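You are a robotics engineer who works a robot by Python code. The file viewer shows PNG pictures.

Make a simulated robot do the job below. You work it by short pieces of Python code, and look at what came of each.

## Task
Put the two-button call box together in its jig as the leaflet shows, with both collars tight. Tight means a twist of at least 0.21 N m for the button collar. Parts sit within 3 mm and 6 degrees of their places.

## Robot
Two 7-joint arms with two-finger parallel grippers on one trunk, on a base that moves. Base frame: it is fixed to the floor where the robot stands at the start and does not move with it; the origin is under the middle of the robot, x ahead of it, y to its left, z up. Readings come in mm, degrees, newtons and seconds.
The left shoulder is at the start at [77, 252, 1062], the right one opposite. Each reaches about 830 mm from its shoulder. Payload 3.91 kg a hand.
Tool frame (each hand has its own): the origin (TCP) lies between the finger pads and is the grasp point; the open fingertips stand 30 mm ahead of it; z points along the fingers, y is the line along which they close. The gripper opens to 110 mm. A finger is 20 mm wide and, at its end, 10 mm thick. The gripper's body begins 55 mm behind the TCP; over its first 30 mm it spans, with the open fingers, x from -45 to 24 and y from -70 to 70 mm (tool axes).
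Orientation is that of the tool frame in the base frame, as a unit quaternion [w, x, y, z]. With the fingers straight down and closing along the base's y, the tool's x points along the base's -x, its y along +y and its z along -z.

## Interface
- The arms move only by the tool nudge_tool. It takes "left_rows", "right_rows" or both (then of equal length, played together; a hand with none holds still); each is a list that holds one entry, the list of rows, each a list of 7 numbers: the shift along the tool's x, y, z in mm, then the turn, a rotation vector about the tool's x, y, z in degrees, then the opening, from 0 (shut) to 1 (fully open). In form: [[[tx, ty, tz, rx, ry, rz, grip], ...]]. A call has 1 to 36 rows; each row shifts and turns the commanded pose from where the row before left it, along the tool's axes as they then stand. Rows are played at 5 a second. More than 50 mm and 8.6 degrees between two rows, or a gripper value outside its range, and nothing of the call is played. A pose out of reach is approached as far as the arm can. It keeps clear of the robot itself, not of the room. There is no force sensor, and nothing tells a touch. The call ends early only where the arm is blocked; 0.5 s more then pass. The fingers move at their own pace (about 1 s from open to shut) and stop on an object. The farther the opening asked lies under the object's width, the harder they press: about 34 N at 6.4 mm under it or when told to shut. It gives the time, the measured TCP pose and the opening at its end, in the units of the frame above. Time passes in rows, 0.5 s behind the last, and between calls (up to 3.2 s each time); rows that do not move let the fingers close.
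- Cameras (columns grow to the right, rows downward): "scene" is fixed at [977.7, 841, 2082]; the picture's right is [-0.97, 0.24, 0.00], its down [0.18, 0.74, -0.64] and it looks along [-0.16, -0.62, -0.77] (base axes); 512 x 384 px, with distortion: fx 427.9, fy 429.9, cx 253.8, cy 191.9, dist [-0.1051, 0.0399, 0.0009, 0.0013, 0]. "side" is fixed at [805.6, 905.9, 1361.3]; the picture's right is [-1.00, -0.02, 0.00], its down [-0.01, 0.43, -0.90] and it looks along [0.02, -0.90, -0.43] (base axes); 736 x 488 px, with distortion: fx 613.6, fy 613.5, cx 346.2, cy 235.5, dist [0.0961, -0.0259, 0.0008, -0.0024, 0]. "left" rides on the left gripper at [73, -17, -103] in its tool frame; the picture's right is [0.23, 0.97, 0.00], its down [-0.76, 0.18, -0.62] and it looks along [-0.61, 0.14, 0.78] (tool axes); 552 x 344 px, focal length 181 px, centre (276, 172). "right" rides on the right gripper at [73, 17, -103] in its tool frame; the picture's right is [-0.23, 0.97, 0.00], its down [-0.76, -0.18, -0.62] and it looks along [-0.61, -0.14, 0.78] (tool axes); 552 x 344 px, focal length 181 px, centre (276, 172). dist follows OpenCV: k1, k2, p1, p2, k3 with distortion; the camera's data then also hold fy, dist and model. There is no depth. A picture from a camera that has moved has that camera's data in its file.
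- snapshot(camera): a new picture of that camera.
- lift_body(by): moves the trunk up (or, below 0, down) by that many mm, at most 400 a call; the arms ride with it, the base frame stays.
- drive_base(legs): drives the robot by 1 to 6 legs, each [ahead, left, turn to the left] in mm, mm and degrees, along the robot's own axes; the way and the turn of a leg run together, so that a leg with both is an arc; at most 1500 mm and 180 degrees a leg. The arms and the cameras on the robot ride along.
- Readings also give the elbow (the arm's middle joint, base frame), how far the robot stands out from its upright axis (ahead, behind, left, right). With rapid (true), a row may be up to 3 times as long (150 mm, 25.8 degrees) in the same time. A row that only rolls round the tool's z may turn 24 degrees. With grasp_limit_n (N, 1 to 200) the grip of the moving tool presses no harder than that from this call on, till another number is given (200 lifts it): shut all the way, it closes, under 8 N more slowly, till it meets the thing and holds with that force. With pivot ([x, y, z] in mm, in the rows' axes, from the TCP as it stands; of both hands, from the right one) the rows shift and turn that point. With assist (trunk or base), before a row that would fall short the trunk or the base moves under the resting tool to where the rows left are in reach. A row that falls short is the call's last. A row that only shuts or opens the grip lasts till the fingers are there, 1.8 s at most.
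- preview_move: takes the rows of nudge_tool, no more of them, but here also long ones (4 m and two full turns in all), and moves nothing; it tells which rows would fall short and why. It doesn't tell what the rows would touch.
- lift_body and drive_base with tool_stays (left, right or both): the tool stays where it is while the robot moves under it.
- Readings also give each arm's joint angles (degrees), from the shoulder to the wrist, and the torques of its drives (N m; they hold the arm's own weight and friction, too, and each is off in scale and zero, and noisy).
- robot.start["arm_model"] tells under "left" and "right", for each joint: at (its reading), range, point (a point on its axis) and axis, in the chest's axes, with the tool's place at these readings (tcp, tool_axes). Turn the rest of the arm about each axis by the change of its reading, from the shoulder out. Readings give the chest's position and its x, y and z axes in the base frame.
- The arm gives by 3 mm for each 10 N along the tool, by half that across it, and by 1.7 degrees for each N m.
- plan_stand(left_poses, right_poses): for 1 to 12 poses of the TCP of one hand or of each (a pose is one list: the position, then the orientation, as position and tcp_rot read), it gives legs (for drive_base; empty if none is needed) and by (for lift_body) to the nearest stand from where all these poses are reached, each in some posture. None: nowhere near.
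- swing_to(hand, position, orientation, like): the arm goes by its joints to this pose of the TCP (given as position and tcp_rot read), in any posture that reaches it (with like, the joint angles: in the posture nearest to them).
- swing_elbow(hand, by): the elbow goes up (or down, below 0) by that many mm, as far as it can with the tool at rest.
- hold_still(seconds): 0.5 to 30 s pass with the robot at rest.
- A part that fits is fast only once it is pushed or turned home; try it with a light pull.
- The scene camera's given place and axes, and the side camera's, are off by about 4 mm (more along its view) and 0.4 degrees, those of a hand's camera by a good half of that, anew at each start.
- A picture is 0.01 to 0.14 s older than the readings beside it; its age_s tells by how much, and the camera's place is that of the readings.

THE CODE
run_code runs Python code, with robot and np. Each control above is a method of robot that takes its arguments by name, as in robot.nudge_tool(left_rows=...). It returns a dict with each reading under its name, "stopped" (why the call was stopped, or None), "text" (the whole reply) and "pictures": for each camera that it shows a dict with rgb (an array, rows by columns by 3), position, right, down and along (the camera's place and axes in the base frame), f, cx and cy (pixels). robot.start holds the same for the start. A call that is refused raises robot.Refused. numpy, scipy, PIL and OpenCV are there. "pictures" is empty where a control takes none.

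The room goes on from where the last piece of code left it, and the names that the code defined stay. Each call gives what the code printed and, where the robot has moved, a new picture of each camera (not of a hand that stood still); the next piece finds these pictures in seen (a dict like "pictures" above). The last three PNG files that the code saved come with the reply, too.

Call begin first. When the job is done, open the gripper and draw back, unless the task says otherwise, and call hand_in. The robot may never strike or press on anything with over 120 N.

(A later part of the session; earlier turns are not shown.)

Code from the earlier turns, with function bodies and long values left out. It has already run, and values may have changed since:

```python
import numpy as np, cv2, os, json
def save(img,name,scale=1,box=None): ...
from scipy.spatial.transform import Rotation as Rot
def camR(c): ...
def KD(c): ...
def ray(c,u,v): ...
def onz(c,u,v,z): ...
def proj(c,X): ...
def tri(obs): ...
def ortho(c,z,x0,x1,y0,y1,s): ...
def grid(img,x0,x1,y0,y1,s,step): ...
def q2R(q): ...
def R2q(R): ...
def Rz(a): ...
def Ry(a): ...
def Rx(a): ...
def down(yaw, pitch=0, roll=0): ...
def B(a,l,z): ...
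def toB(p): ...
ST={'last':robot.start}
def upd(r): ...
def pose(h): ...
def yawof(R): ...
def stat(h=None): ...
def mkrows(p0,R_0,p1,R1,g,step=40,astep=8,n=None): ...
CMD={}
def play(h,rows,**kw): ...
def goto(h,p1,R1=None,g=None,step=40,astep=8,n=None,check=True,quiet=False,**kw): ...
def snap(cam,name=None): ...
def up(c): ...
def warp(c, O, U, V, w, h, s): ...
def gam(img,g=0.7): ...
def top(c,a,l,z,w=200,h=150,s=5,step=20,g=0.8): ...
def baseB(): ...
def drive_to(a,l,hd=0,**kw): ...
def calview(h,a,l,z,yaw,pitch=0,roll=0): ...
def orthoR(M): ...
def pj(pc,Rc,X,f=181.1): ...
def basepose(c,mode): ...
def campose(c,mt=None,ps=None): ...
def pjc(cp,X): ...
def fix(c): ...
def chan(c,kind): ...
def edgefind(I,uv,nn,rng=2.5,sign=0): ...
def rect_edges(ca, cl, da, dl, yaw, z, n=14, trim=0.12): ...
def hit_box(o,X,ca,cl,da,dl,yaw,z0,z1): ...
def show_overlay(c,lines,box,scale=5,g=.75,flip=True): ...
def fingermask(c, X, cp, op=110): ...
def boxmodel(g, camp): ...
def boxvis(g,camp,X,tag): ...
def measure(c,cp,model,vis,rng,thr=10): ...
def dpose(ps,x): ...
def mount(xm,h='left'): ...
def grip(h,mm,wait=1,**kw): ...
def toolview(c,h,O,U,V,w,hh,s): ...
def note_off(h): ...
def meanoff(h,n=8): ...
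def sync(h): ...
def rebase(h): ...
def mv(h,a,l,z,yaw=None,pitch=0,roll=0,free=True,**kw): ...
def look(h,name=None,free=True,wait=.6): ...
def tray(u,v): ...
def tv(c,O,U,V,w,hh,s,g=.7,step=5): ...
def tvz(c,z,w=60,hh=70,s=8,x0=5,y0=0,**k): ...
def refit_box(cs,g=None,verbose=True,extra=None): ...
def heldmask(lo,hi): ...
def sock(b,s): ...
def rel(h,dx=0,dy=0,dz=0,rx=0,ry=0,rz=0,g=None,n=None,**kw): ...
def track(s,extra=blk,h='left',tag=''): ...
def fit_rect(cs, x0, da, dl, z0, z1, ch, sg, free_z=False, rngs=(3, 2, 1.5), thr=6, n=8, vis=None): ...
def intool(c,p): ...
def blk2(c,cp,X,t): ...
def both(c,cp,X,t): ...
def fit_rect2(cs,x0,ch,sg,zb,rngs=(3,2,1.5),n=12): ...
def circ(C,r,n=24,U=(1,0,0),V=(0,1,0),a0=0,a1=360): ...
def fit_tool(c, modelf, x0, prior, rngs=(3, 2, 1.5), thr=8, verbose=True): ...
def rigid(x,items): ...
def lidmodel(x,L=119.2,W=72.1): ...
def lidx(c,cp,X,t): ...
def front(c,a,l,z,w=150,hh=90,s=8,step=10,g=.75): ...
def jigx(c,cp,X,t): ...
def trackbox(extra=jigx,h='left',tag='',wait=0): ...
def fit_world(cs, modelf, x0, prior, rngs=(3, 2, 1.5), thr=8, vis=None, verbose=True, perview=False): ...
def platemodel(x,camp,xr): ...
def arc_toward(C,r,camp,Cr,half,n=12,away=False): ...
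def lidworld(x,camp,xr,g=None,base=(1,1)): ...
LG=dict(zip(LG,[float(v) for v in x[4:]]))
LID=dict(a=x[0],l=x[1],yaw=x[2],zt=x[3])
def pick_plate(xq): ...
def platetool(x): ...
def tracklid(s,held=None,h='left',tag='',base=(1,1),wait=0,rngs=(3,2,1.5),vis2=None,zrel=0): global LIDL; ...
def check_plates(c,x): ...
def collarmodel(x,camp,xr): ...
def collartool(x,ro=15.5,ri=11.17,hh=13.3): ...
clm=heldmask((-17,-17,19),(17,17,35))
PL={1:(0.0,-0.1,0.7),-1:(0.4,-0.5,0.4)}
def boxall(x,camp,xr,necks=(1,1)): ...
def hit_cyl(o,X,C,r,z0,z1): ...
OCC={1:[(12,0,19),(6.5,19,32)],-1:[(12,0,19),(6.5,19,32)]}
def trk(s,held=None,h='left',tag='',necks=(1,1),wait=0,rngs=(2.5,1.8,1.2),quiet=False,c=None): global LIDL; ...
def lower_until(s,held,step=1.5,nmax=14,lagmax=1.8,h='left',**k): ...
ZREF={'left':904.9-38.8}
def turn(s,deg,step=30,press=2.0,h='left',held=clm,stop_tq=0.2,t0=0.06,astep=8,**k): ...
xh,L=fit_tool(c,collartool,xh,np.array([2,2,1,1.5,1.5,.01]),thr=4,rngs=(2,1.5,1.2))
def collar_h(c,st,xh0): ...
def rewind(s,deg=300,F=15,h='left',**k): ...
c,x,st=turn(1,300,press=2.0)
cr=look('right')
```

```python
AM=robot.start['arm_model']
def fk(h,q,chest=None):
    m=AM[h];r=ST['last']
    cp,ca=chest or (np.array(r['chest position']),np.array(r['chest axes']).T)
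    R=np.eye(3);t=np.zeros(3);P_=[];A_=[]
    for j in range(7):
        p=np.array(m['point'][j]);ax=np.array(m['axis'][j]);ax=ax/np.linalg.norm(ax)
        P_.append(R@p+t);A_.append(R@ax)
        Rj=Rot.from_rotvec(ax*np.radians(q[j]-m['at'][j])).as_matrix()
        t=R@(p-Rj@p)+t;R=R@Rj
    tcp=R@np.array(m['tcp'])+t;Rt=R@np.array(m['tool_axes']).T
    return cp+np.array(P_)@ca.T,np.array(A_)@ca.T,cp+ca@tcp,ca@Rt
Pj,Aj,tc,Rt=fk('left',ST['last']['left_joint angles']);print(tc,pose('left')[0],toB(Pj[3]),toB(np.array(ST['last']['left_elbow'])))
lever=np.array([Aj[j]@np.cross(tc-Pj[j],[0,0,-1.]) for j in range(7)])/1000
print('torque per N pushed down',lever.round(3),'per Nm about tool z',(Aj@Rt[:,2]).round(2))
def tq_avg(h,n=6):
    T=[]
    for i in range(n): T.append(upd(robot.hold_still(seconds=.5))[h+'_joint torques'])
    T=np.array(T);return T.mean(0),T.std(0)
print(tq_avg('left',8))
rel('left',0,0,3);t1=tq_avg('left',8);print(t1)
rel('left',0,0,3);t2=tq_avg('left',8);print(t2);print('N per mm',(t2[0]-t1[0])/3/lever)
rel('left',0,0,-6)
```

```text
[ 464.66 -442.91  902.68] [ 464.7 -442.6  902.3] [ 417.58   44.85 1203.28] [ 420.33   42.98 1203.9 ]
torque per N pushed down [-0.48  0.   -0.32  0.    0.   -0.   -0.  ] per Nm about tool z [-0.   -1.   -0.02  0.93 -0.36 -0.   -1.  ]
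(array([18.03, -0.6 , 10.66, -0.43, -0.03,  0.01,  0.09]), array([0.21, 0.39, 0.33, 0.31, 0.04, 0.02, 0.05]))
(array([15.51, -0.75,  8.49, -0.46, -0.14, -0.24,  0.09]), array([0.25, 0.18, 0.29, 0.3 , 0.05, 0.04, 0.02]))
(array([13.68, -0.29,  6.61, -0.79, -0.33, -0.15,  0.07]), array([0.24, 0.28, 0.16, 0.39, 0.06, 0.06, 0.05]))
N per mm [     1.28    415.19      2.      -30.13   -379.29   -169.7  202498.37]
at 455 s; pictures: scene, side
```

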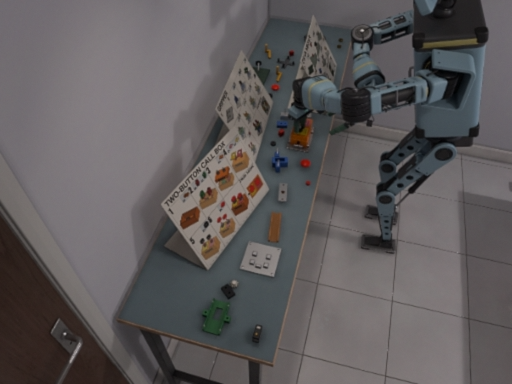

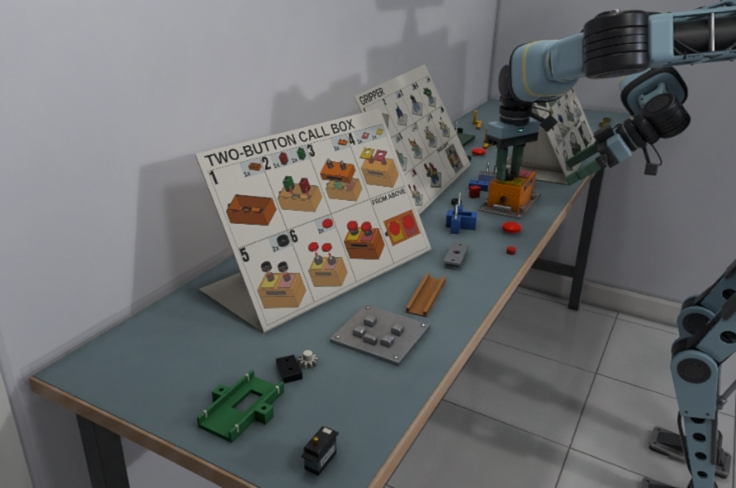

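```python
def tq7(h,n=3):
    T=[ST['last'][h+'_joint torques'][6]]
    for i in range(n-1): T.append(upd(robot.hold_still(seconds=.5))[h+'_joint torques'][6])
    return float(np.mean(T))
def turn2(s,deg,step=15,h='left',t0=0.07,stop=0.12,feed=1.5,n=2,**k):
    for i in range(int(round(deg/step))):
        rel(h,0,0,feed*step/360,rz=step,astep=5)
        t=tq7(h,n)-t0;c,x,st=trk(s,clm,h=h,tag='dT %.2f'%t,**k)
        if abs(t)>stop: print('torque rises');break
    return c,x,st
c,x,st=rewind(1,F=10)
rel('left',0,0,1.0)
c,x,st=turn2(1,300,20)
collar_h(c,st,xh)
save(show_overlay(c,[],(190,30,390,200),5,.6),'a.png')
```

```text
left opening 40.3
open cz 903.3 mz 902.8 yaw 270 neck [-0.67  0.43 37.14] box yaw -0.2 plates 3.6 1.3 n 70 tq [17.31, 10.76, 0.08, 0.11] op 40.3
   collar in tool [-1.56  0.56 21.69] top above lid 15.45
left opening 30.4
shut cz 903.3 mz 902.9 yaw 270 neck [ 0.21  0.08 37.58] box yaw 0.0 plates 3.4 1.4 n 76 tq [18.41, 9.93, -0.02, 0.02] op 30.4
   collar in tool [-0.47  0.08 21.46] top above lid 16.12
dT -0.01 cz 902.2 mz 902.8 yaw 250 neck [ 0.05 -0.08 37.95] box yaw -0.2 plates 3.6 4.1 n 64 tq [16.94, 9.67, -0.05, 0.11] op 30.4
dT -0.01 cz 902.1 mz 902.7 yaw 230 neck [ 0.29 -0.24 37.18] box yaw 0.6 plates 3.0 1.6 n 64 tq [17.63, 10.73, 0.11, 0.11] op 30.4
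dT -0.01 cz 902.0 mz 902.6 yaw 210 neck [ 0.05 -0.14 37.7 ] box yaw -0.3 plates 3.9 -1.5 n 93 tq [16.98, 9.79, 0.0, 0.08] op 30.4
dT 0.07 cz 901.9 mz 902.6 yaw 190 neck [-0.01 -0.52 37.25] box yaw -0.3 plates 3.7 -0.9 n 116 tq [17.81, 10.13, 0.1, 0.12] op 30.4
dT -0.01 cz 901.8 mz 902.5 yaw 170 neck [-0.14 -0.06 37.86] box yaw -0.4 plates 1.9 -1.6 n 140 tq [17.56, 10.3, 0.13, 0.08] op 30.4
dT -0.07 cz 901.8 mz 901.0 yaw 150 neck [-0.3   0.07 37.81] box yaw -0.2 plates 2.1 1.5 n 151 tq [18.92, 11.0, -0.05, 0.07] op 30.4
dT -0.01 cz 901.7 mz 900.9 yaw 130 neck [-0.73  0.44 37.98] box yaw -0.2 plates 4.4 1.0 n 160 tq [18.29, 10.69, 0.11, 0.08] op 30.4
dT 0.01 cz 901.6 mz 900.8 yaw 110 neck [-0.27 -0.11 38.33] box yaw -0.6 plates 1.6 0.7 n 141 tq [17.71, 9.92, 0.06, 0.13] op 30.4
dT -0.01 cz 901.5 mz 900.7 yaw 90 neck [-0.76  0.01 37.82] box yaw -0.3 plates 2.2 0.9 n 137 tq [18.13, 10.42, 0.04, 0.1] op 30.4
dT -0.02 cz 901.4 mz 900.7 yaw 70 neck [-0.74  0.33 37.75] box yaw -0.5 plates 2.3 1.3 n 139 tq [18.15, 10.28, -0.11, 0.08] op 30.4
dT -0.02 cz 901.3 mz 900.6 yaw 50 neck [-0.56  0.46 37.83] box yaw -0.2 plates 2.0 0.9 n 142 tq [18.15, 9.93, 0.06, 0.15] op 30.4
dT 0.02 cz 901.3 mz 900.5 yaw 30 neck [-0.32  0.23 37.6 ] box yaw -0.1 plates 1.4 0.5 n 149 tq [17.7, 10.5, 0.01, 0.12] op 30.4
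dT 0.04 cz 901.2 mz 901.2 yaw 10 neck [-0.25  0.1  37.46] box yaw -0.0 plates 1.5 0.7 n 168 tq [18.02, 10.36, -0.01, 0.19] op 30.4
dT -0.07 cz 901.1 mz 903.0 yaw 350 neck [-0.31  0.09 37.28] box yaw -0.4 plates 2.1 1.5 n 152 tq [19.26, 11.14, 0.03, -0.01] op 30.4
dT 0.04 cz 901.0 mz 901.5 yaw 330 neck [-0.16  0.21 36.85] box yaw -0.3 plates 2.8 2.1 n 144 tq [19.35, 11.5, 0.08, 0.15] op 30.4
   collar in tool [-0.8   0.19 22.45] top above lid 14.41
at 488 s; pictures: scene, side, a.png
```

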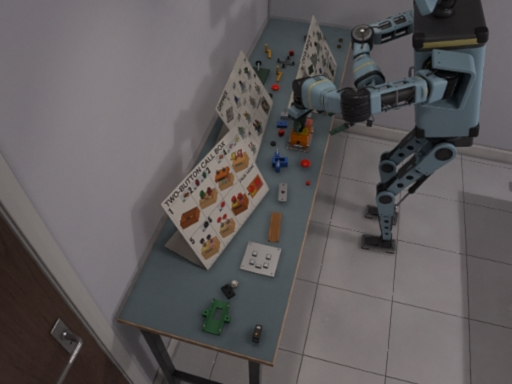

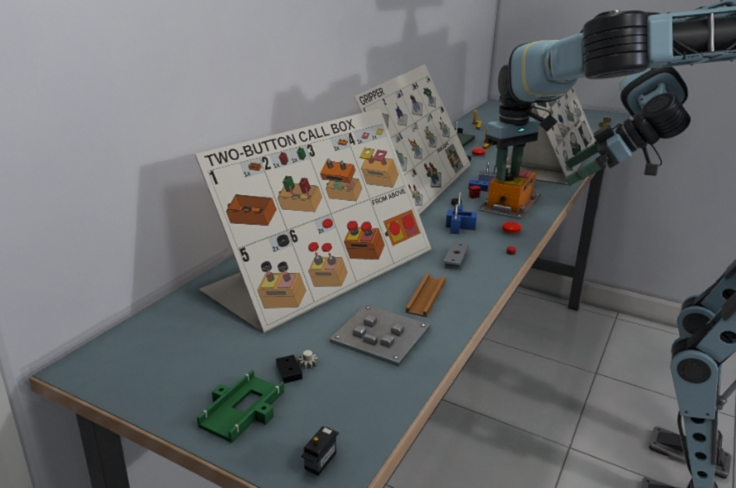

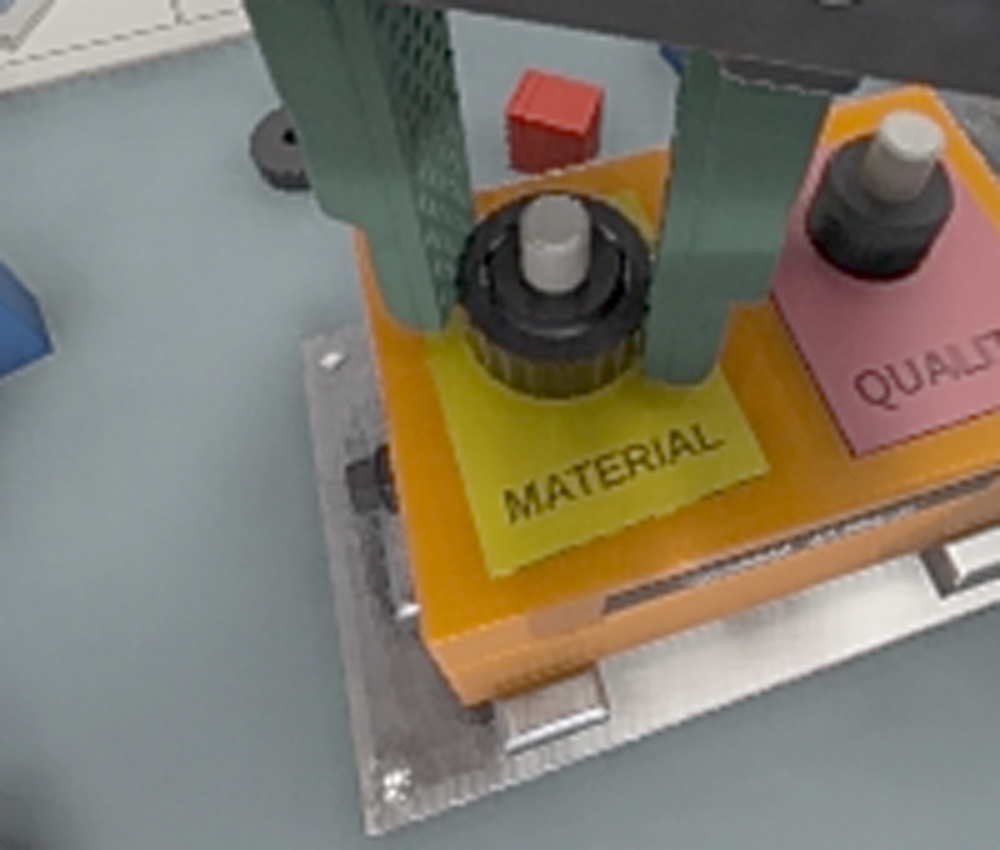

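```python
rel('left',0,0,2);trk(1,clm,tag='down')
grip('left',40)
rel('left',0,0,-40,step=15)
mv('left',625,-185,950,0,g=1)
OCC[1]=[(17,0,16),(12,16,19),(6.5,19,32)]
c,x,st=trk(1,wait=.6,necks=(0,1));print(x)
save(top(fix(c),616,-187,865,140,100,9,10),'a.png')
cr=look('right');save(front(cr,622,-185,870,w=140,s=10,hh=70,g=.6),'b.png')
```

```text
down cz 899.0 mz 901.2 yaw 330 neck [-0.16  0.16 36.82] box yaw -0.3 plates 2.7 2.0 n 141 tq [16.4, 10.05, -0.19, 0.04] op 30.4
left opening 40.0
left at [ 625.7  -184.39  950.  ] err [0.7  0.61 0.  ] rot [-0.06  0.22 -0.26] open 109.8 q7 -127.2
 cz 950.0 mz 949.6 yaw 360 neck [ 3.37 25.67 86.57] box yaw -0.3 plates 1.6 0.4 n 197 tq [18.13, 10.16, 0.03, 0.04] op 109.8
[ 615.85 -187.82   -0.35  863.24    1.62    0.39]
at 493 s; pictures: scene, left, side, a.png, b.png
```

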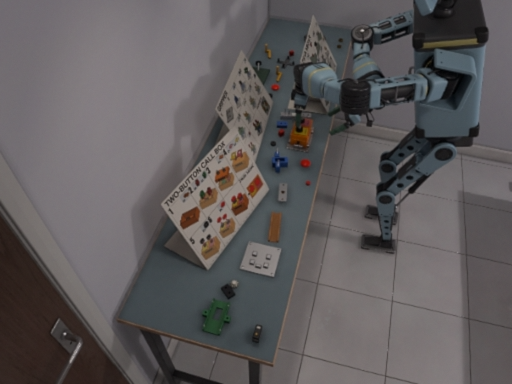

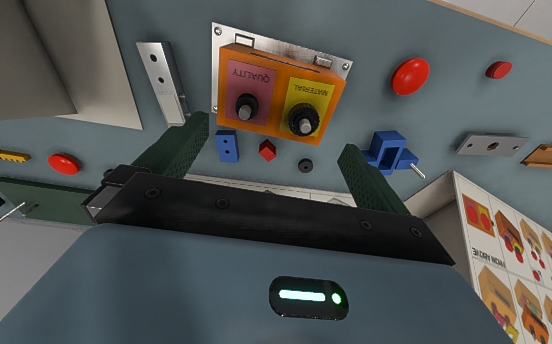

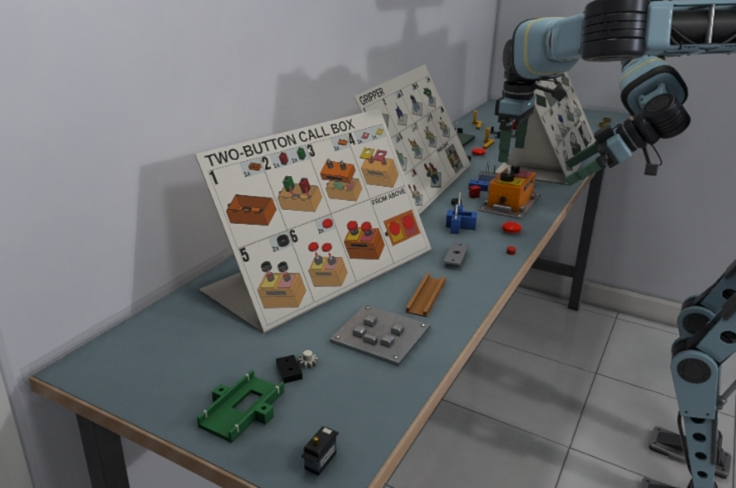

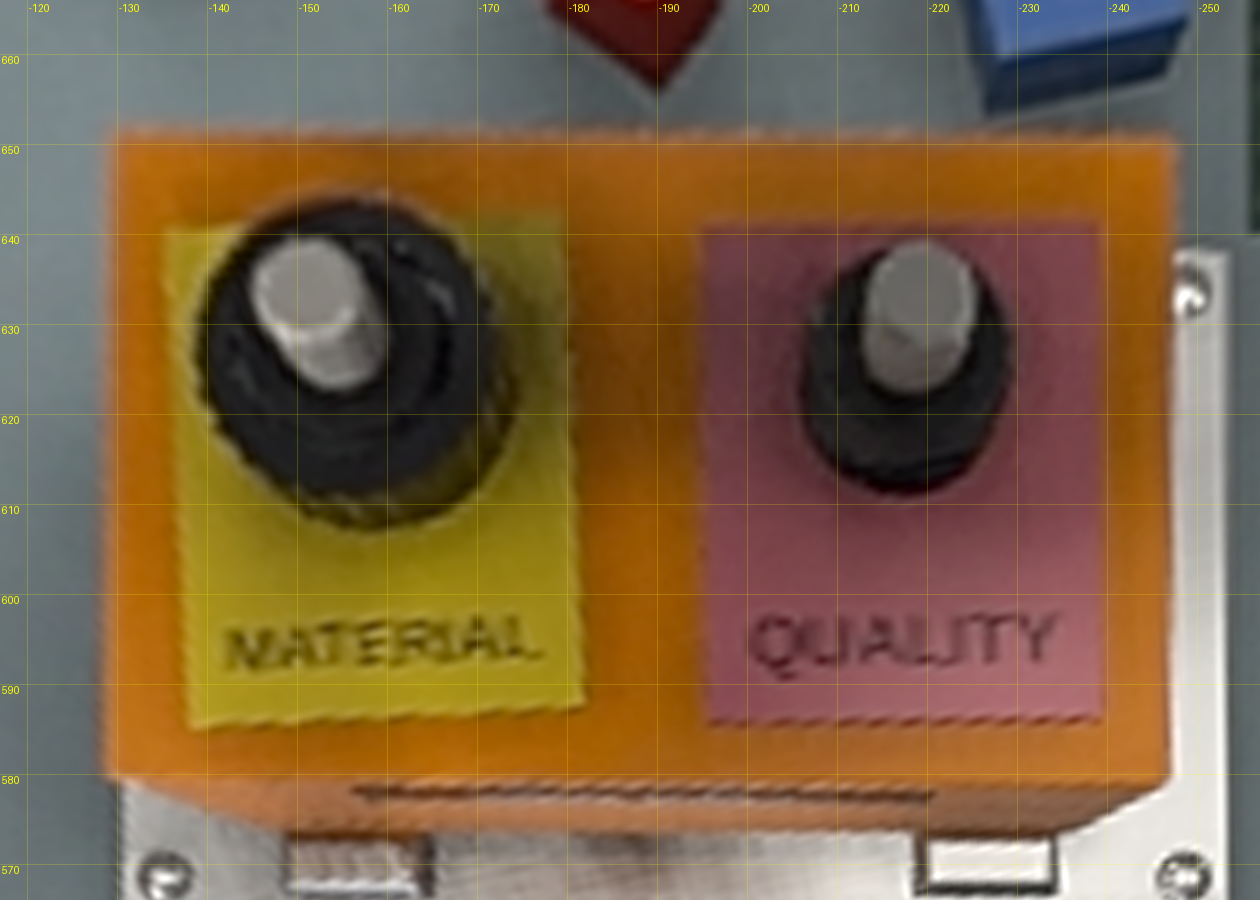

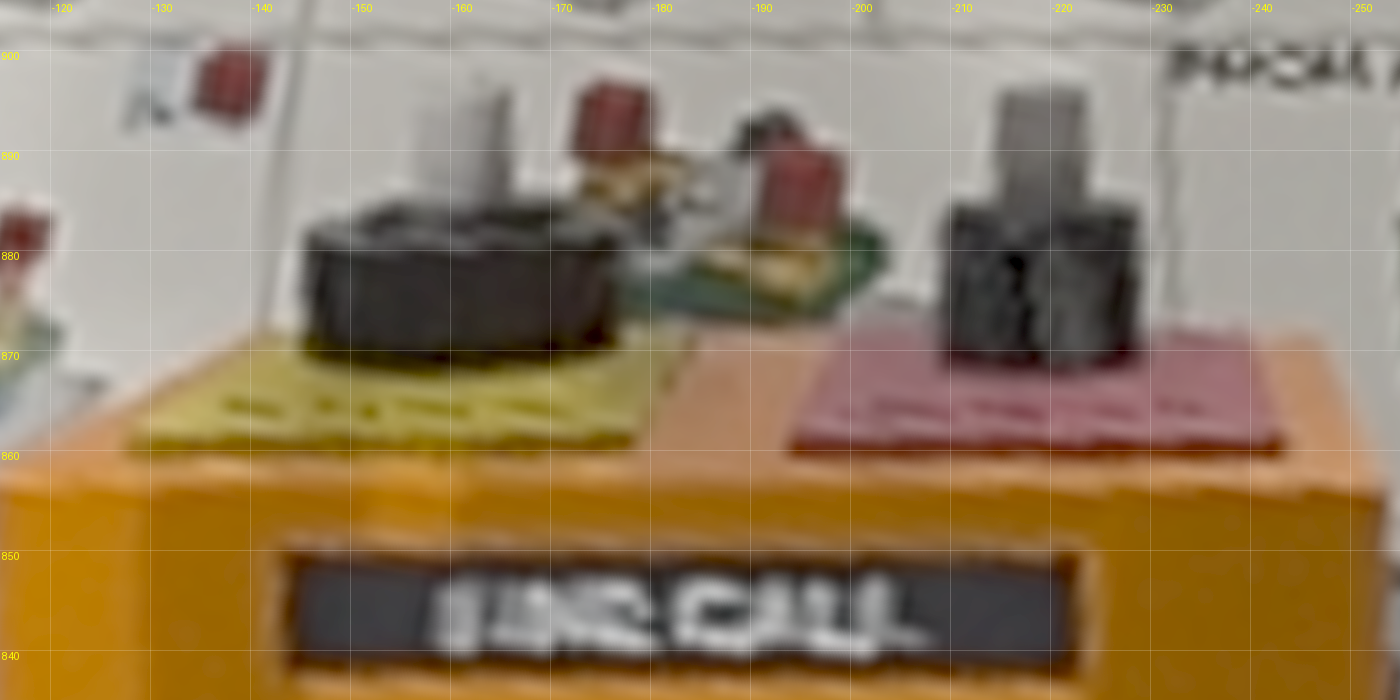

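```python
PL[1]=(0.2,0,2.8);PL[-1]=(0.3,-0.3,0.8)
mv('left',622,-158.6,950,135,g=42/110)
mv('left',622,-158.6,925,270)
c,x,st=trk(1,clm,wait=.5,necks=(0,1))
rel('left',st[0]-.1,st[1]-.1,st[2]-35.5,step=8)
c,x,st=trk(1,clm,wait=.5,necks=(0,1));xh=collar_h(c,st,[st[0],st[1],st[2]-15,0,0,0])
rel('left',st[0]-.1,st[1]-.1,0)
grip('left',0,grasp_limit_n=10);upd(robot.hold_still(seconds=.5))
T0=tq7('left',8);print('T0',T0)
rel('left',0,0,2.0)
c,x,st=turn2(1,150,15,necks=(0,1),n=3)
collar_h(c,st,xh)
save(show_overlay(c,[],(190,30,390,200),5,.6),'a.png')
```

```text
left at [ 622.7  -157.27  949.7 ] err [ 0.7   1.33 -0.3 ] rot [0.36 0.07 0.18] open 52.8 q7 6.0
left at [ 621.59 -156.52  925.1 ] err [-0.41  2.08  0.1 ] rot [-0.16 -0.04  0.17] open 42.2 q7 140.7
 cz 925.0 mz 924.7 yaw 270 neck [-0.38  0.27 60.43] box yaw -0.3 plates 4.0 1.8 n 85 tq [17.83, 10.11, 0.07, 0.07] op 42.2
 cz 900.1 mz 900.0 yaw 270 neck [ 0.48  0.5  34.94] box yaw -0.0 plates 4.3 3.2 n 71 tq [17.76, 10.51, 0.08, -0.03] op 42.2
   collar in tool [-0.65  0.43 20.43] top above lid 14.52
left opening 30.6
T0 0.07625
dT -0.02 cz 898.0 mz 900.0 yaw 255 neck [-0.45 -0.09 35.58] box yaw -0.1 plates 3.5 5.0 n 65 tq [16.66, 9.09, -0.25, -0.02] op 30.6
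dT -0.00 cz 898.0 mz 899.9 yaw 240 neck [-0.12 -0.26 35.53] box yaw -0.1 plates 4.2 4.3 n 63 tq [15.85, 9.09, -0.06, 0.05] op 30.6
dT -0.01 cz 897.9 mz 899.7 yaw 225 neck [-0.23 -0.22 35.22] box yaw -0.0 plates 3.9 3.0 n 70 tq [16.64, 9.56, -0.14, 0.08] op 30.6
dT -0.04 cz 897.8 mz 899.5 yaw 210 neck [-0.55 -0.06 35.54] box yaw -0.7 plates 4.1 -0.9 n 90 tq [16.13, 9.23, -0.13, 0.07] op 30.6
dT 0.01 cz 897.8 mz 899.4 yaw 195 neck [-0.52 -0.25 35.46] box yaw -0.8 plates 3.9 -1.0 n 102 tq [15.75, 8.92, -0.15, 0.06] op 30.6
dT -0.01 cz 897.7 mz 899.3 yaw 180 neck [-1.32 -0.1  35.55] box yaw -0.2 plates 3.0 -1.8 n 128 tq [16.56, 8.16, 0.56, 0.03] op 30.6
dT -0.02 cz 897.7 mz 899.2 yaw 165 neck [-0.86 -0.02 35.5 ] box yaw -0.7 plates 1.8 -2.0 n 135 tq [16.09, 7.4, 0.35, 0.12] op 30.6
dT -0.04 cz 897.6 mz 899.1 yaw 150 neck [-1.14  0.23 35.27] box yaw -0.4 plates 2.3 1.8 n 156 tq [16.67, 8.47, 0.47, 0.06] op 30.6
dT -0.08 cz 897.5 mz 899.9 yaw 135 neck [-0.95  0.29 35.17] box yaw -0.6 plates 2.2 1.2 n 167 tq [16.46, 7.82, 0.64, 0.04] op 30.6
dT -0.07 cz 897.5 mz 899.8 yaw 120 neck [-0.99  0.34 35.41] box yaw -0.5 plates 1.3 1.0 n 160 tq [15.8, 7.92, 0.61, 0.0] op 30.6
   collar in tool [-1.13  0.05 20.43] top above lid 14.97
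at 529 s; pictures: scene, left, side, a.png
```

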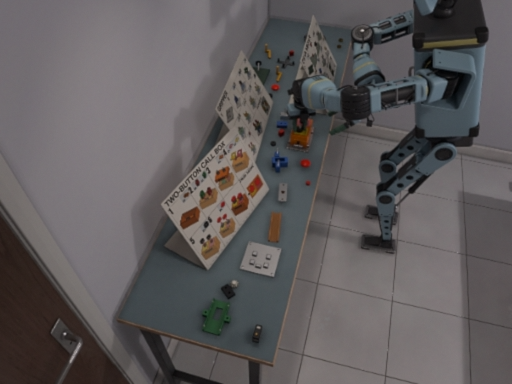

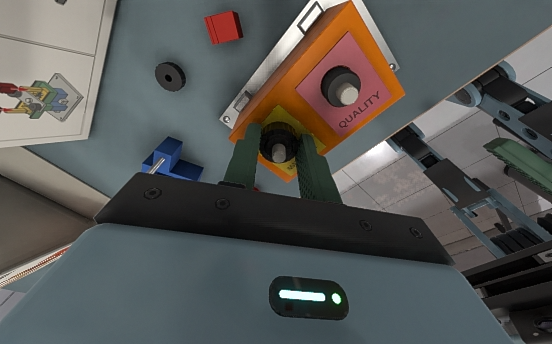

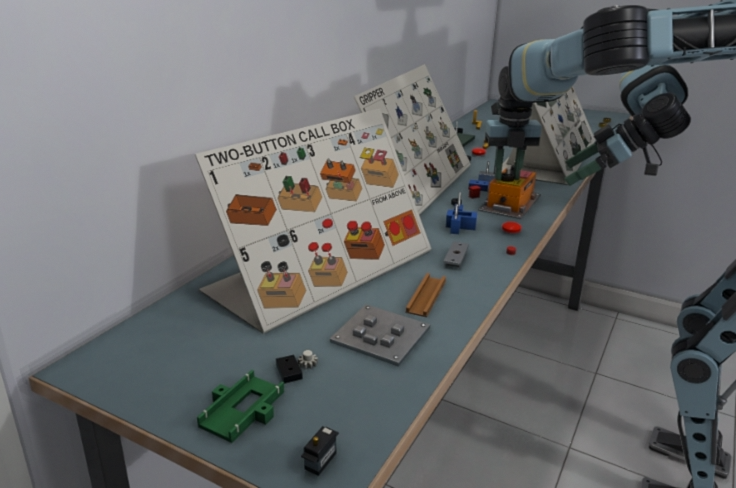

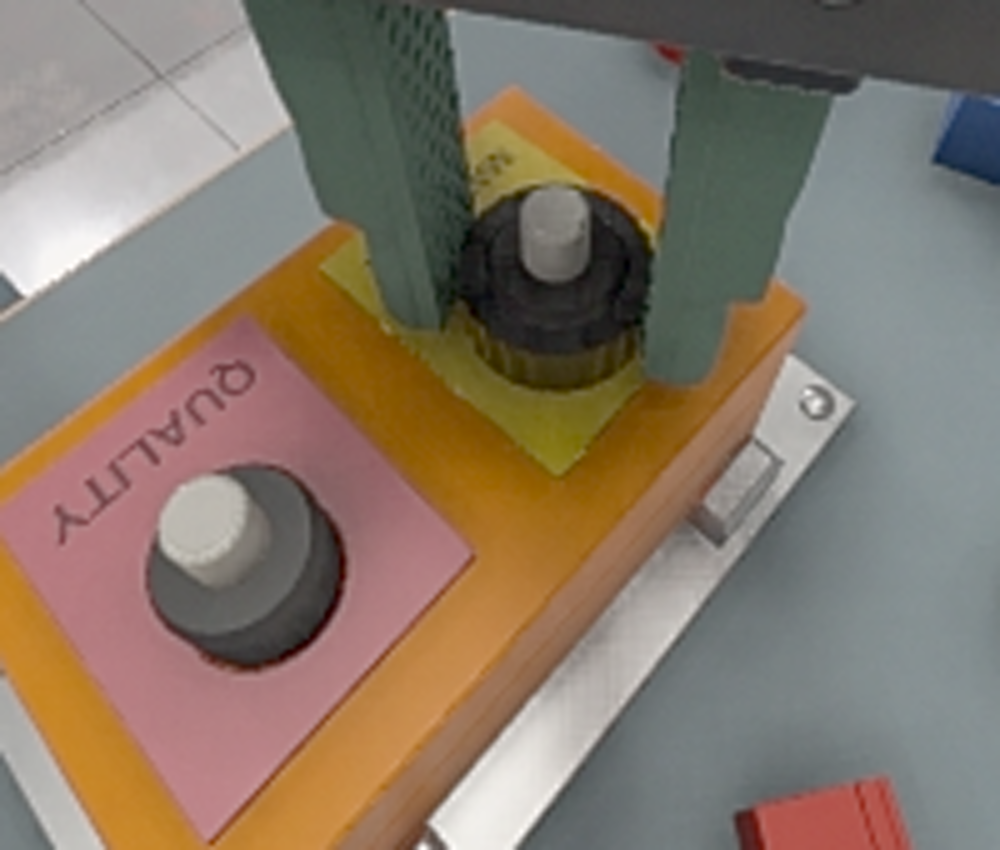

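```python
rel('left',-0.5,0,0)
c,x,st=turn2(1,80,10,necks=(0,1),n=4,stop=0.28,t0=T0)
save(show_overlay(c,[],(190,30,390,200),5,.6),'a.png')
```

```text
dT -0.13 cz 897.4 mz 898.2 yaw 110 neck [ 0.08 -0.06 35.57] box yaw -1.1 plates 1.1 1.5 n 158 tq [16.92, 8.04, 0.56, -0.1] op 30.8
dT -0.09 cz 897.4 mz 898.1 yaw 100 neck [ 1.4   0.   35.24] box yaw -0.9 plates 1.0 1.4 n 142 tq [16.28, 8.99, 0.28, -0.05] op 31.3
dT -0.04 cz 897.3 mz 897.0 yaw 90 neck [ 1.22 -0.05 34.11] box yaw -0.8 plates 1.1 0.9 n 141 tq [17.7, 11.16, -0.23, 0.16] op 31.0
dT -0.11 cz 897.3 mz 897.1 yaw 80 neck [ 0.83  0.07 34.37] box yaw -0.8 plates 1.0 1.1 n 137 tq [17.89, 10.39, 0.0, 0.01] op 30.8
dT -0.06 cz 897.3 mz 898.3 yaw 70 neck [ 0.61  0.16 34.26] box yaw -0.8 plates 0.9 1.4 n 136 tq [18.33, 10.13, 0.0, 0.07] op 31.4
dT -0.03 cz 897.2 mz 898.3 yaw 60 neck [ 1.06  0.23 34.56] box yaw -0.5 plates 0.7 1.0 n 140 tq [17.03, 9.92, 0.02, 0.13] op 31.2
dT -0.04 cz 897.2 mz 898.3 yaw 50 neck [ 1.08  0.38 34.53] box yaw -0.3 plates 0.6 0.9 n 144 tq [18.1, 10.31, 0.2, 0.06] op 30.7
dT -0.15 cz 897.1 mz 898.7 yaw 40 neck [ 1.16  0.28 34.69] box yaw -0.1 plates 0.0 0.6 n 149 tq [17.18, 8.92, 0.55, 0.03] op 31.1
at 547 s; pictures: scene, left, side, a.png
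```

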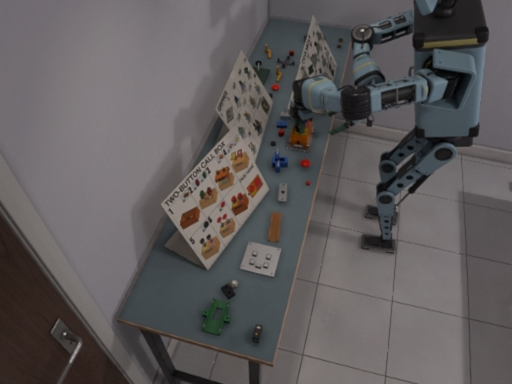

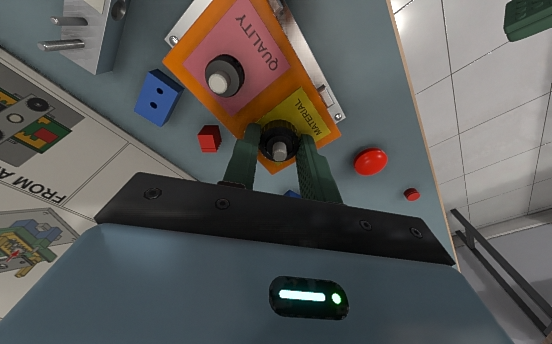

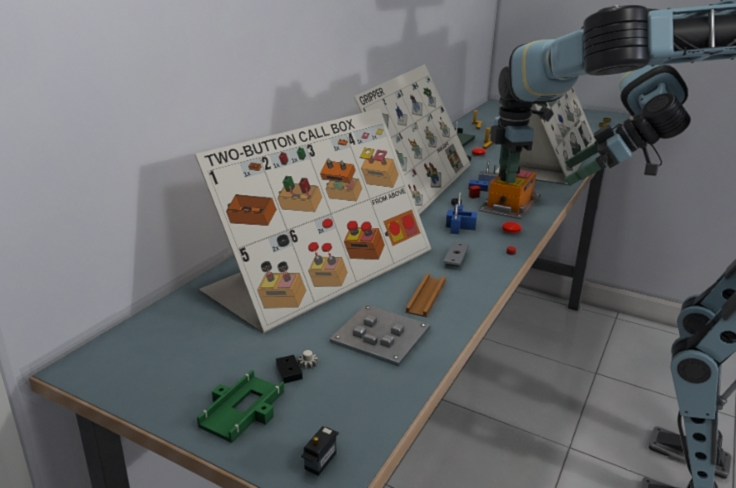

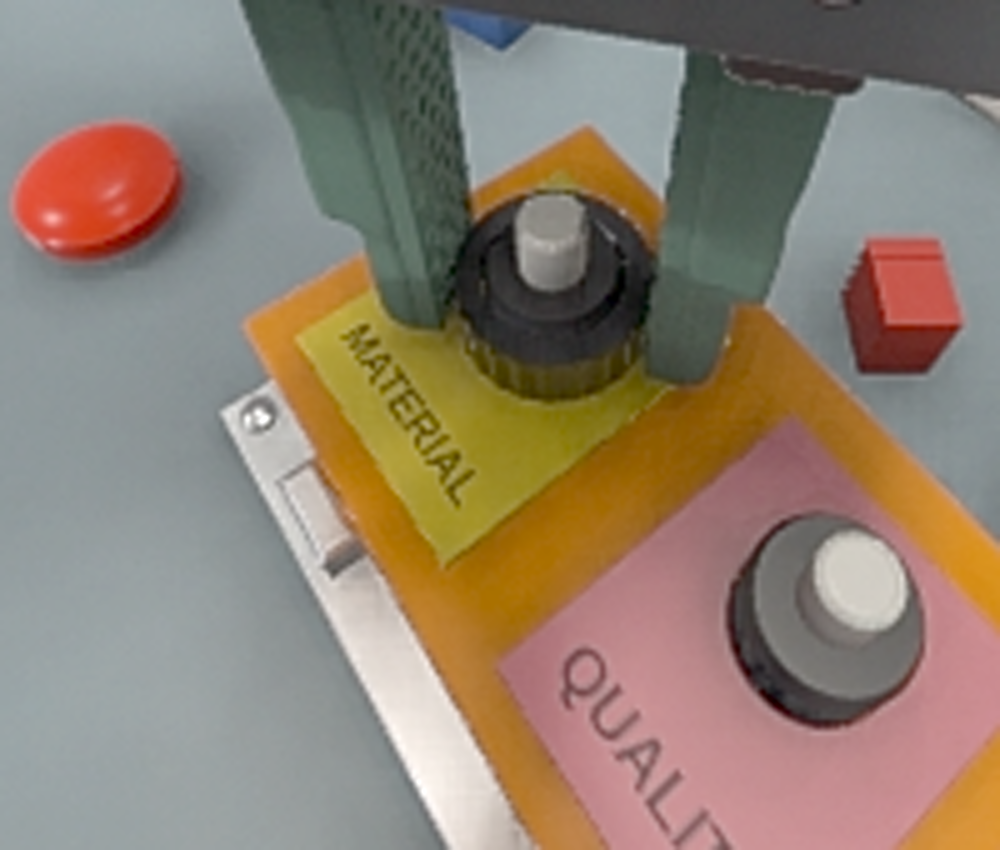

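```python
PL[1]=(0.2,0,0.8)
grip('left',40)
rel('left',0,0,-2.5)
rel('left',0,0,0,rz=-110,astep=20)
c,x,st=trk(1,clm,wait=.5,necks=(0,1))
rel('left',st[0]-.1,st[1]-.1,st[2]-35.5)
c,x,st=trk(1,clm,wait=.5,necks=(0,1))
T0=tq7('left',6);print('T0',T0)
grip('left',0,grasp_limit_n=22);upd(robot.hold_still(seconds=.5))
rel('left',0,0,2.0)
c,x,st=turn2(1,40,4,necks=(0,1),n=5,stop=0.29,t0=0.075,feed=0)
save(show_overlay(c,[],(190,30,390,200),5,.6),'a.png')
```

```text
left opening 40.3
 cz 899.6 mz 900.7 yaw 150 neck [-0.38  1.19 36.73] box yaw -0.4 plates 0.6 2.0 n 157 tq [18.15, 9.56, -0.01, 0.04] op 40.3
 cz 898.4 mz 899.4 yaw 150 neck [ 0.3   0.48 35.69] box yaw -0.4 plates 0.6 1.8 n 158 tq [17.81, 10.74, 0.11, 0.03] op 40.3
T0 0.041666666666666664
left opening 31.4
dT -0.07 cz 896.4 mz 899.2 yaw 146 neck [ 0.08  0.26 35.46] box yaw -0.8 plates 0.6 1.9 n 161 tq [15.49, 8.54, 0.06, 0.06] op 30.6
dT -0.03 cz 896.4 mz 899.0 yaw 142 neck [ 0.64  0.32 35.27] box yaw -0.6 plates 1.1 1.4 n 165 tq [16.72, 8.48, -0.23, 0.08] op 30.5
dT -0.17 cz 896.4 mz 898.9 yaw 138 neck [ 0.32  0.28 35.23] box yaw -0.8 plates 0.6 1.4 n 164 tq [15.15, 9.03, 0.04, -0.04] op 30.1
dT -0.17 cz 896.4 mz 898.9 yaw 134 neck [ 0.3   0.24 35.15] box yaw -1.0 plates 0.3 1.4 n 170 tq [15.94, 8.81, -0.13, -0.06] op 30.1
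dT -0.17 cz 896.4 mz 899.8 yaw 130 neck [ 0.22  0.49 35.16] box yaw -0.6 plates 1.0 1.2 n 165 tq [16.05, 8.98, -0.09, 0.02] op 30.1
dT -0.21 cz 896.4 mz 899.7 yaw 126 neck [ 0.23  0.5  35.22] box yaw -0.7 plates 0.6 0.9 n 162 tq [15.57, 8.17, 0.09, -0.09] op 30.1
dT -0.22 cz 896.4 mz 899.7 yaw 122 neck [ 0.49  0.29 35.22] box yaw -1.0 plates -1.1 1.2 n 162 tq [15.84, 8.74, 0.12, -0.02] op 30.1
dT -0.23 cz 896.4 mz 899.6 yaw 118 neck [ 0.69 -0.02 35.31] box yaw -1.4 plates -1.7 1.4 n 156 tq [15.5, 8.25, 0.13, -0.1] op 30.2
dT -0.28 cz 896.4 mz 899.5 yaw 114 neck [ 0.67 -0.02 35.35] box yaw -1.4 plates -2.0 1.4 n 157 tq [15.32, 8.22, 0.1, -0.12] op 30.2
dT -0.20 cz 896.4 mz 899.3 yaw 110 neck [ 0.87 -0.11 35.24] box yaw -1.4 plates -2.2 1.7 n 151 tq [15.85, 8.75, 0.26, -0.07] op 30.8
at 582 s; pictures: scene, left, side, a.png
```

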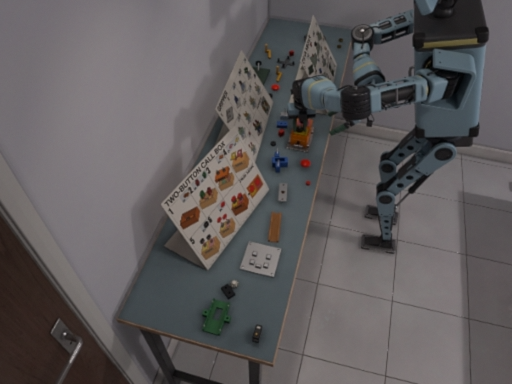

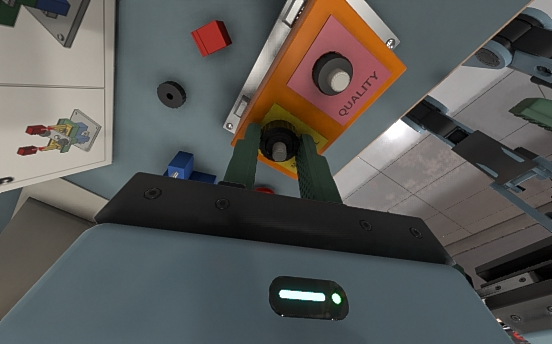

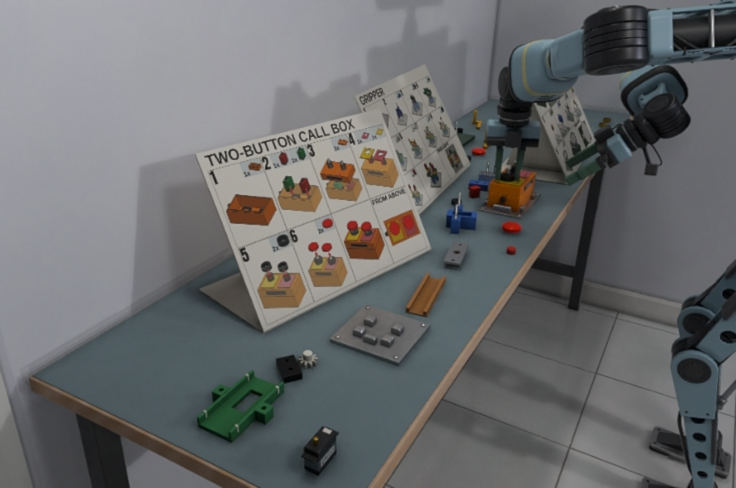

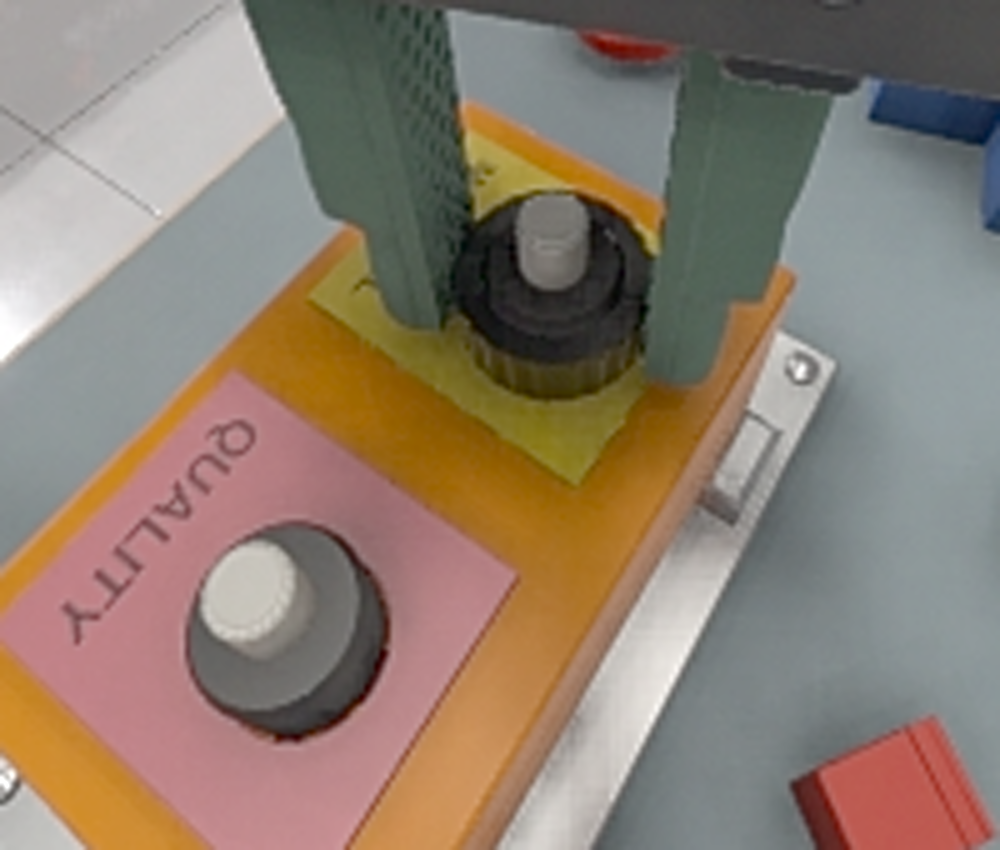

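```python
rel('left',0,0,0,rz=-1)
grip('left',42)
rel('left',0,0,-45,step=15)
def plate_fit(cs,x):
    out={}
    for s in(1,-1):
        def vis(c,cp,X,t):
            v=np.full(len(X),t=='p')
            for ss in(1,-1):
                for r,z0,z1 in OCC[ss]: v&=~hit_cyl(cp[0],X,B(LID['a']+6,LID['l']+29*ss,0),r,LID['zt']+z0+1.7,LID['zt']+z1)
            return v
        def mod(y,camp,xr):
            it=[(X,n,'rgb',0,'p') for X,n in rect_edges(y[0],y[1],55.05,44.03,y[2],y[3]+1.5,20,.06)]
            it+=[(X,n,'or',-1,'p') if (camp-Xr[0])@nr<-2 else (X,n,'rgb',0,'x') for (X,n),(Xr,nr) in zip(rect_edges(y[4],y[5],LG['da'],LG['dl'],y[6],y[3],24,.06),rect_edges(xr[4],xr[5],72,119.2,xr[6],xr[3],24,.06))]
            return it
        y,_=fit_world(cs,mod,(x[0]-2.5,x[1]+29*s,x[2]+x[4 if s==1 else 5],x[3],x[0],x[1],x[2]),np.array([3,3,8,1,3,3,3]),verbose=False,vis=vis,perview=len(cs)>1,rngs=(2.5,1.8,1.2),thr=6)
        off=Rz(-y[6])[:2,:2]@(y[:2]-y[4:6])-[-2.5,29*s]
        print('plate',s,'centre offset',off.round(2),'yaw to lid %.2f'%(y[2]-y[6]),'lid',y[4:7]);out[s]=y[2]-y[6]
    return out
mv('left',622,-185,950,90,g=1);ca,x,st=trk(1,wait=.6,necks=(0,1))
mv('left',640,-185,950,0);cb,x,st=trk(1,wait=.6,necks=(0,1))
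plate_fit([ca,cb],x)
save(top(fix(cb),616,-187,865,140,100,9,10),'a.png')
```

```text
left opening 41.8
left at [ 622.09 -182.87  951.5 ] err [0.09 2.13 1.5 ] rot [-0.06 -0.1  -0.03] open 109.9 q7 -36.1
 cz 950.2 mz 950.7 yaw 90 neck [-26.08   0.77  87.78] box yaw 0.0 plates -2.4 0.0 n 219 tq [17.8, 10.64, -0.02, 0.06] op 109.9
left at [ 641.09 -184.21  951.2 ] err [1.09 0.79 1.2 ] rot [-0.14  0.08 -0.26] open 109.9 q7 -129.6
 cz 950.2 mz 951.0 yaw 360 neck [17.85 26.3  86.94] box yaw 0.1 plates -2.1 0.7 n 220 tq [18.94, 10.38, 0.11, 0.08] op 109.9
plate 1 centre offset [0.23 1.02] yaw to lid -0.81 lid [ 616.19 -187.26   -0.08]
plate -1 centre offset [ 0.6  -0.03] yaw to lid 0.94 lid [ 616.11 -187.06   -0.11]
at 589 s; pictures: scene, left, side, a.png
```

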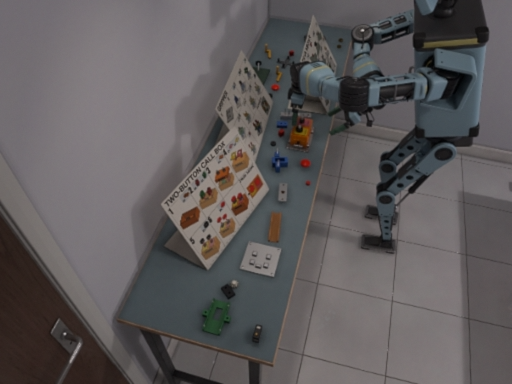

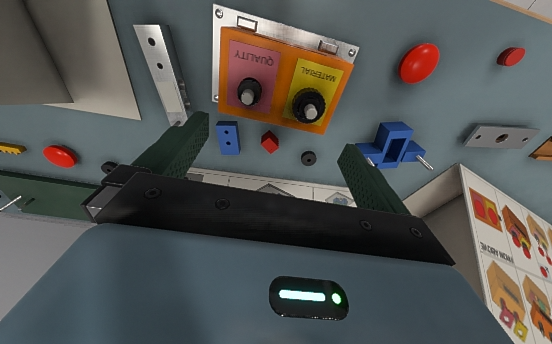

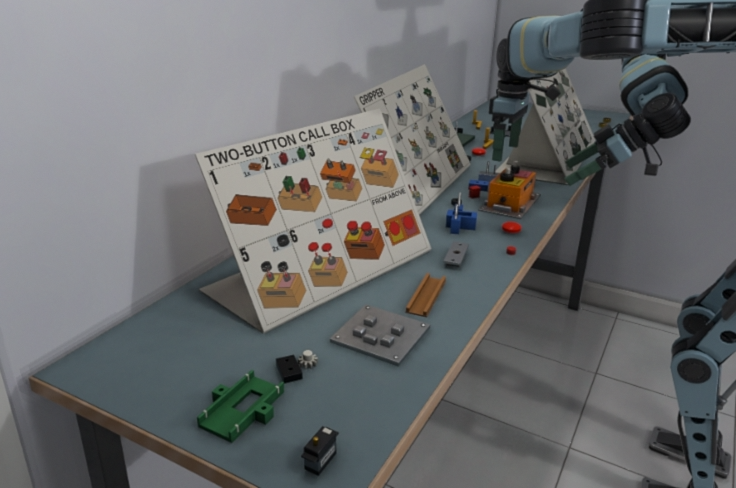

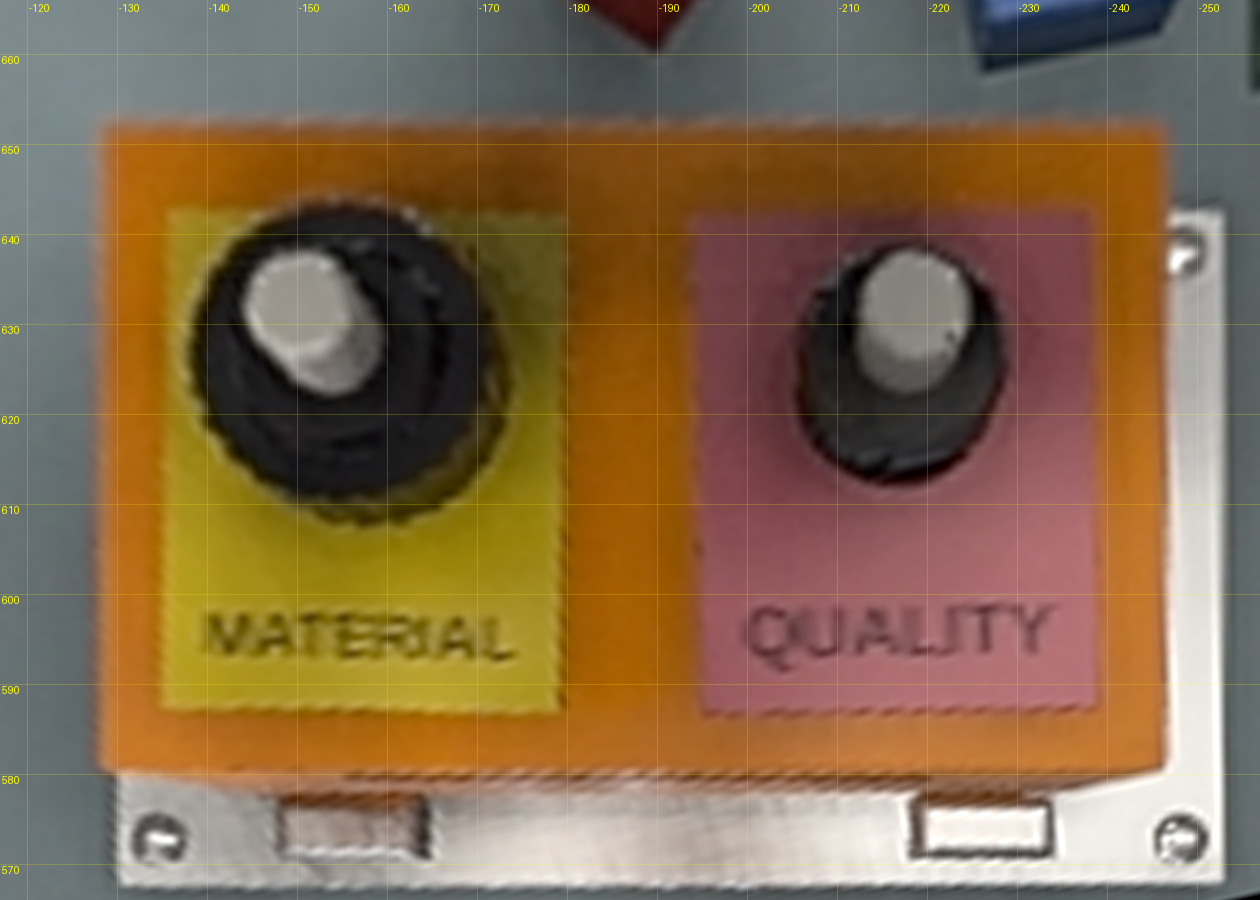

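```python
PL[1]=(0.2,0.9,-0.8);PL[-1]=(0.6,0,0.9)
mv('left',622,-158.3,950,90,g=42/110)
mv('left',622,-158.3,920,170)
c,x,st=trk(1,clm,wait=.5,necks=(0,1))
rel('left',st[0]-.1,st[1]-.1,st[2]-35.3,step=8,rz=5)
c,x,st=trk(1,clm,wait=.5,necks=(0,1))
rel('left',st[0]-.1,st[1]-.1,st[2]-35.3)
T0=tq7('left',16);print('T0',T0)
grip('left',0,grasp_limit_n=32);upd(robot.hold_still(seconds=.5))
rel('left',0,0,2.5)
c,x,st=turn2(1,30,3,necks=(0,1),n=8,stop=0.32,t0=0.06,feed=0)
save(show_overlay(c,[],(190,30,390,200),5,.6),'a.png')
```

```text
left at [ 622.35 -158.27  951.4 ] err [0.35 0.03 1.4 ] rot [ 0.06  0.1  -0.09] open 41.9 q7 -39.3
left at [ 622.35 -158.27  920.9 ] err [0.35 0.03 0.9 ] rot [-0.13  0.09 -0.01] open 41.9 q7 40.4
 cz 920.1 mz 920.8 yaw 170 neck [-0.67  0.42 57.6 ] box yaw 0.2 plates -0.7 -2.9 n 133 tq [17.97, 10.26, 0.03, -0.03] op 41.9
 cz 897.8 mz 898.8 yaw 165 neck [ 0.73 -0.42 35.41] box yaw 0.0 plates -1.2 -2.4 n 148 tq [18.21, 9.92, 0.08, 0.12] op 41.9
T0 0.07125000000000001
left opening 31.0
dT -0.18 cz 895.2 mz 897.7 yaw 162 neck [ 0.19  0.04 35.24] box yaw -0.7 plates -2.6 1.2 n 135 tq [16.64, 8.33, 0.28, -0.02] op 31.0
dT -0.15 cz 895.2 mz 897.6 yaw 159 neck [-0.22  0.08 35.29] box yaw -0.7 plates -3.0 -2.7 n 136 tq [15.9, 8.77, 0.15, -0.01] op 31.0
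dT -0.17 cz 895.2 mz 897.5 yaw 156 neck [ 0.07  0.14 34.97] box yaw -0.9 plates -3.3 3.0 n 140 tq [16.11, 8.34, 0.1, -0.04] op 31.0
dT -0.17 cz 895.2 mz 897.4 yaw 153 neck [-0.48  0.5  35.3 ] box yaw -0.7 plates -2.2 2.7 n 143 tq [15.56, 8.02, 0.11, -0.07] op 30.8
dT -0.12 cz 895.2 mz 897.3 yaw 150 neck [-0.5   0.45 35.02] box yaw -0.7 plates -2.3 2.4 n 146 tq [16.08, 9.05, 0.17, 0.0] op 30.7
dT -0.06 cz 895.2 mz 898.0 yaw 147 neck [-0.32  0.43 34.69] box yaw -0.5 plates -2.1 2.5 n 153 tq [16.21, 8.26, 0.16, 0.01] op 30.3
dT -0.13 cz 895.2 mz 898.0 yaw 144 neck [-0.37  0.44 34.61] box yaw -0.7 plates -2.4 1.8 n 154 tq [16.9, 9.25, 0.03, -0.15] op 30.0
dT -0.20 cz 895.2 mz 897.9 yaw 141 neck [-0.36  0.39 34.56] box yaw -0.7 plates -2.5 1.9 n 153 tq [16.11, 8.01, 0.58, 0.0] op 30.2
dT -0.22 cz 895.2 mz 897.9 yaw 138 neck [-0.31  0.36 34.59] box yaw -0.8 plates -3.0 1.7 n 159 tq [16.12, 8.85, 0.07, 0.0] op 30.2
dT -0.20 cz 895.2 mz 897.9 yaw 135 neck [-0.25  0.36 34.45] box yaw -0.6 plates -3.2 1.6 n 159 tq [16.44, 8.35, 0.51, -0.06] op 30.0
at 646 s; pictures: scene, left, side, a.png
```

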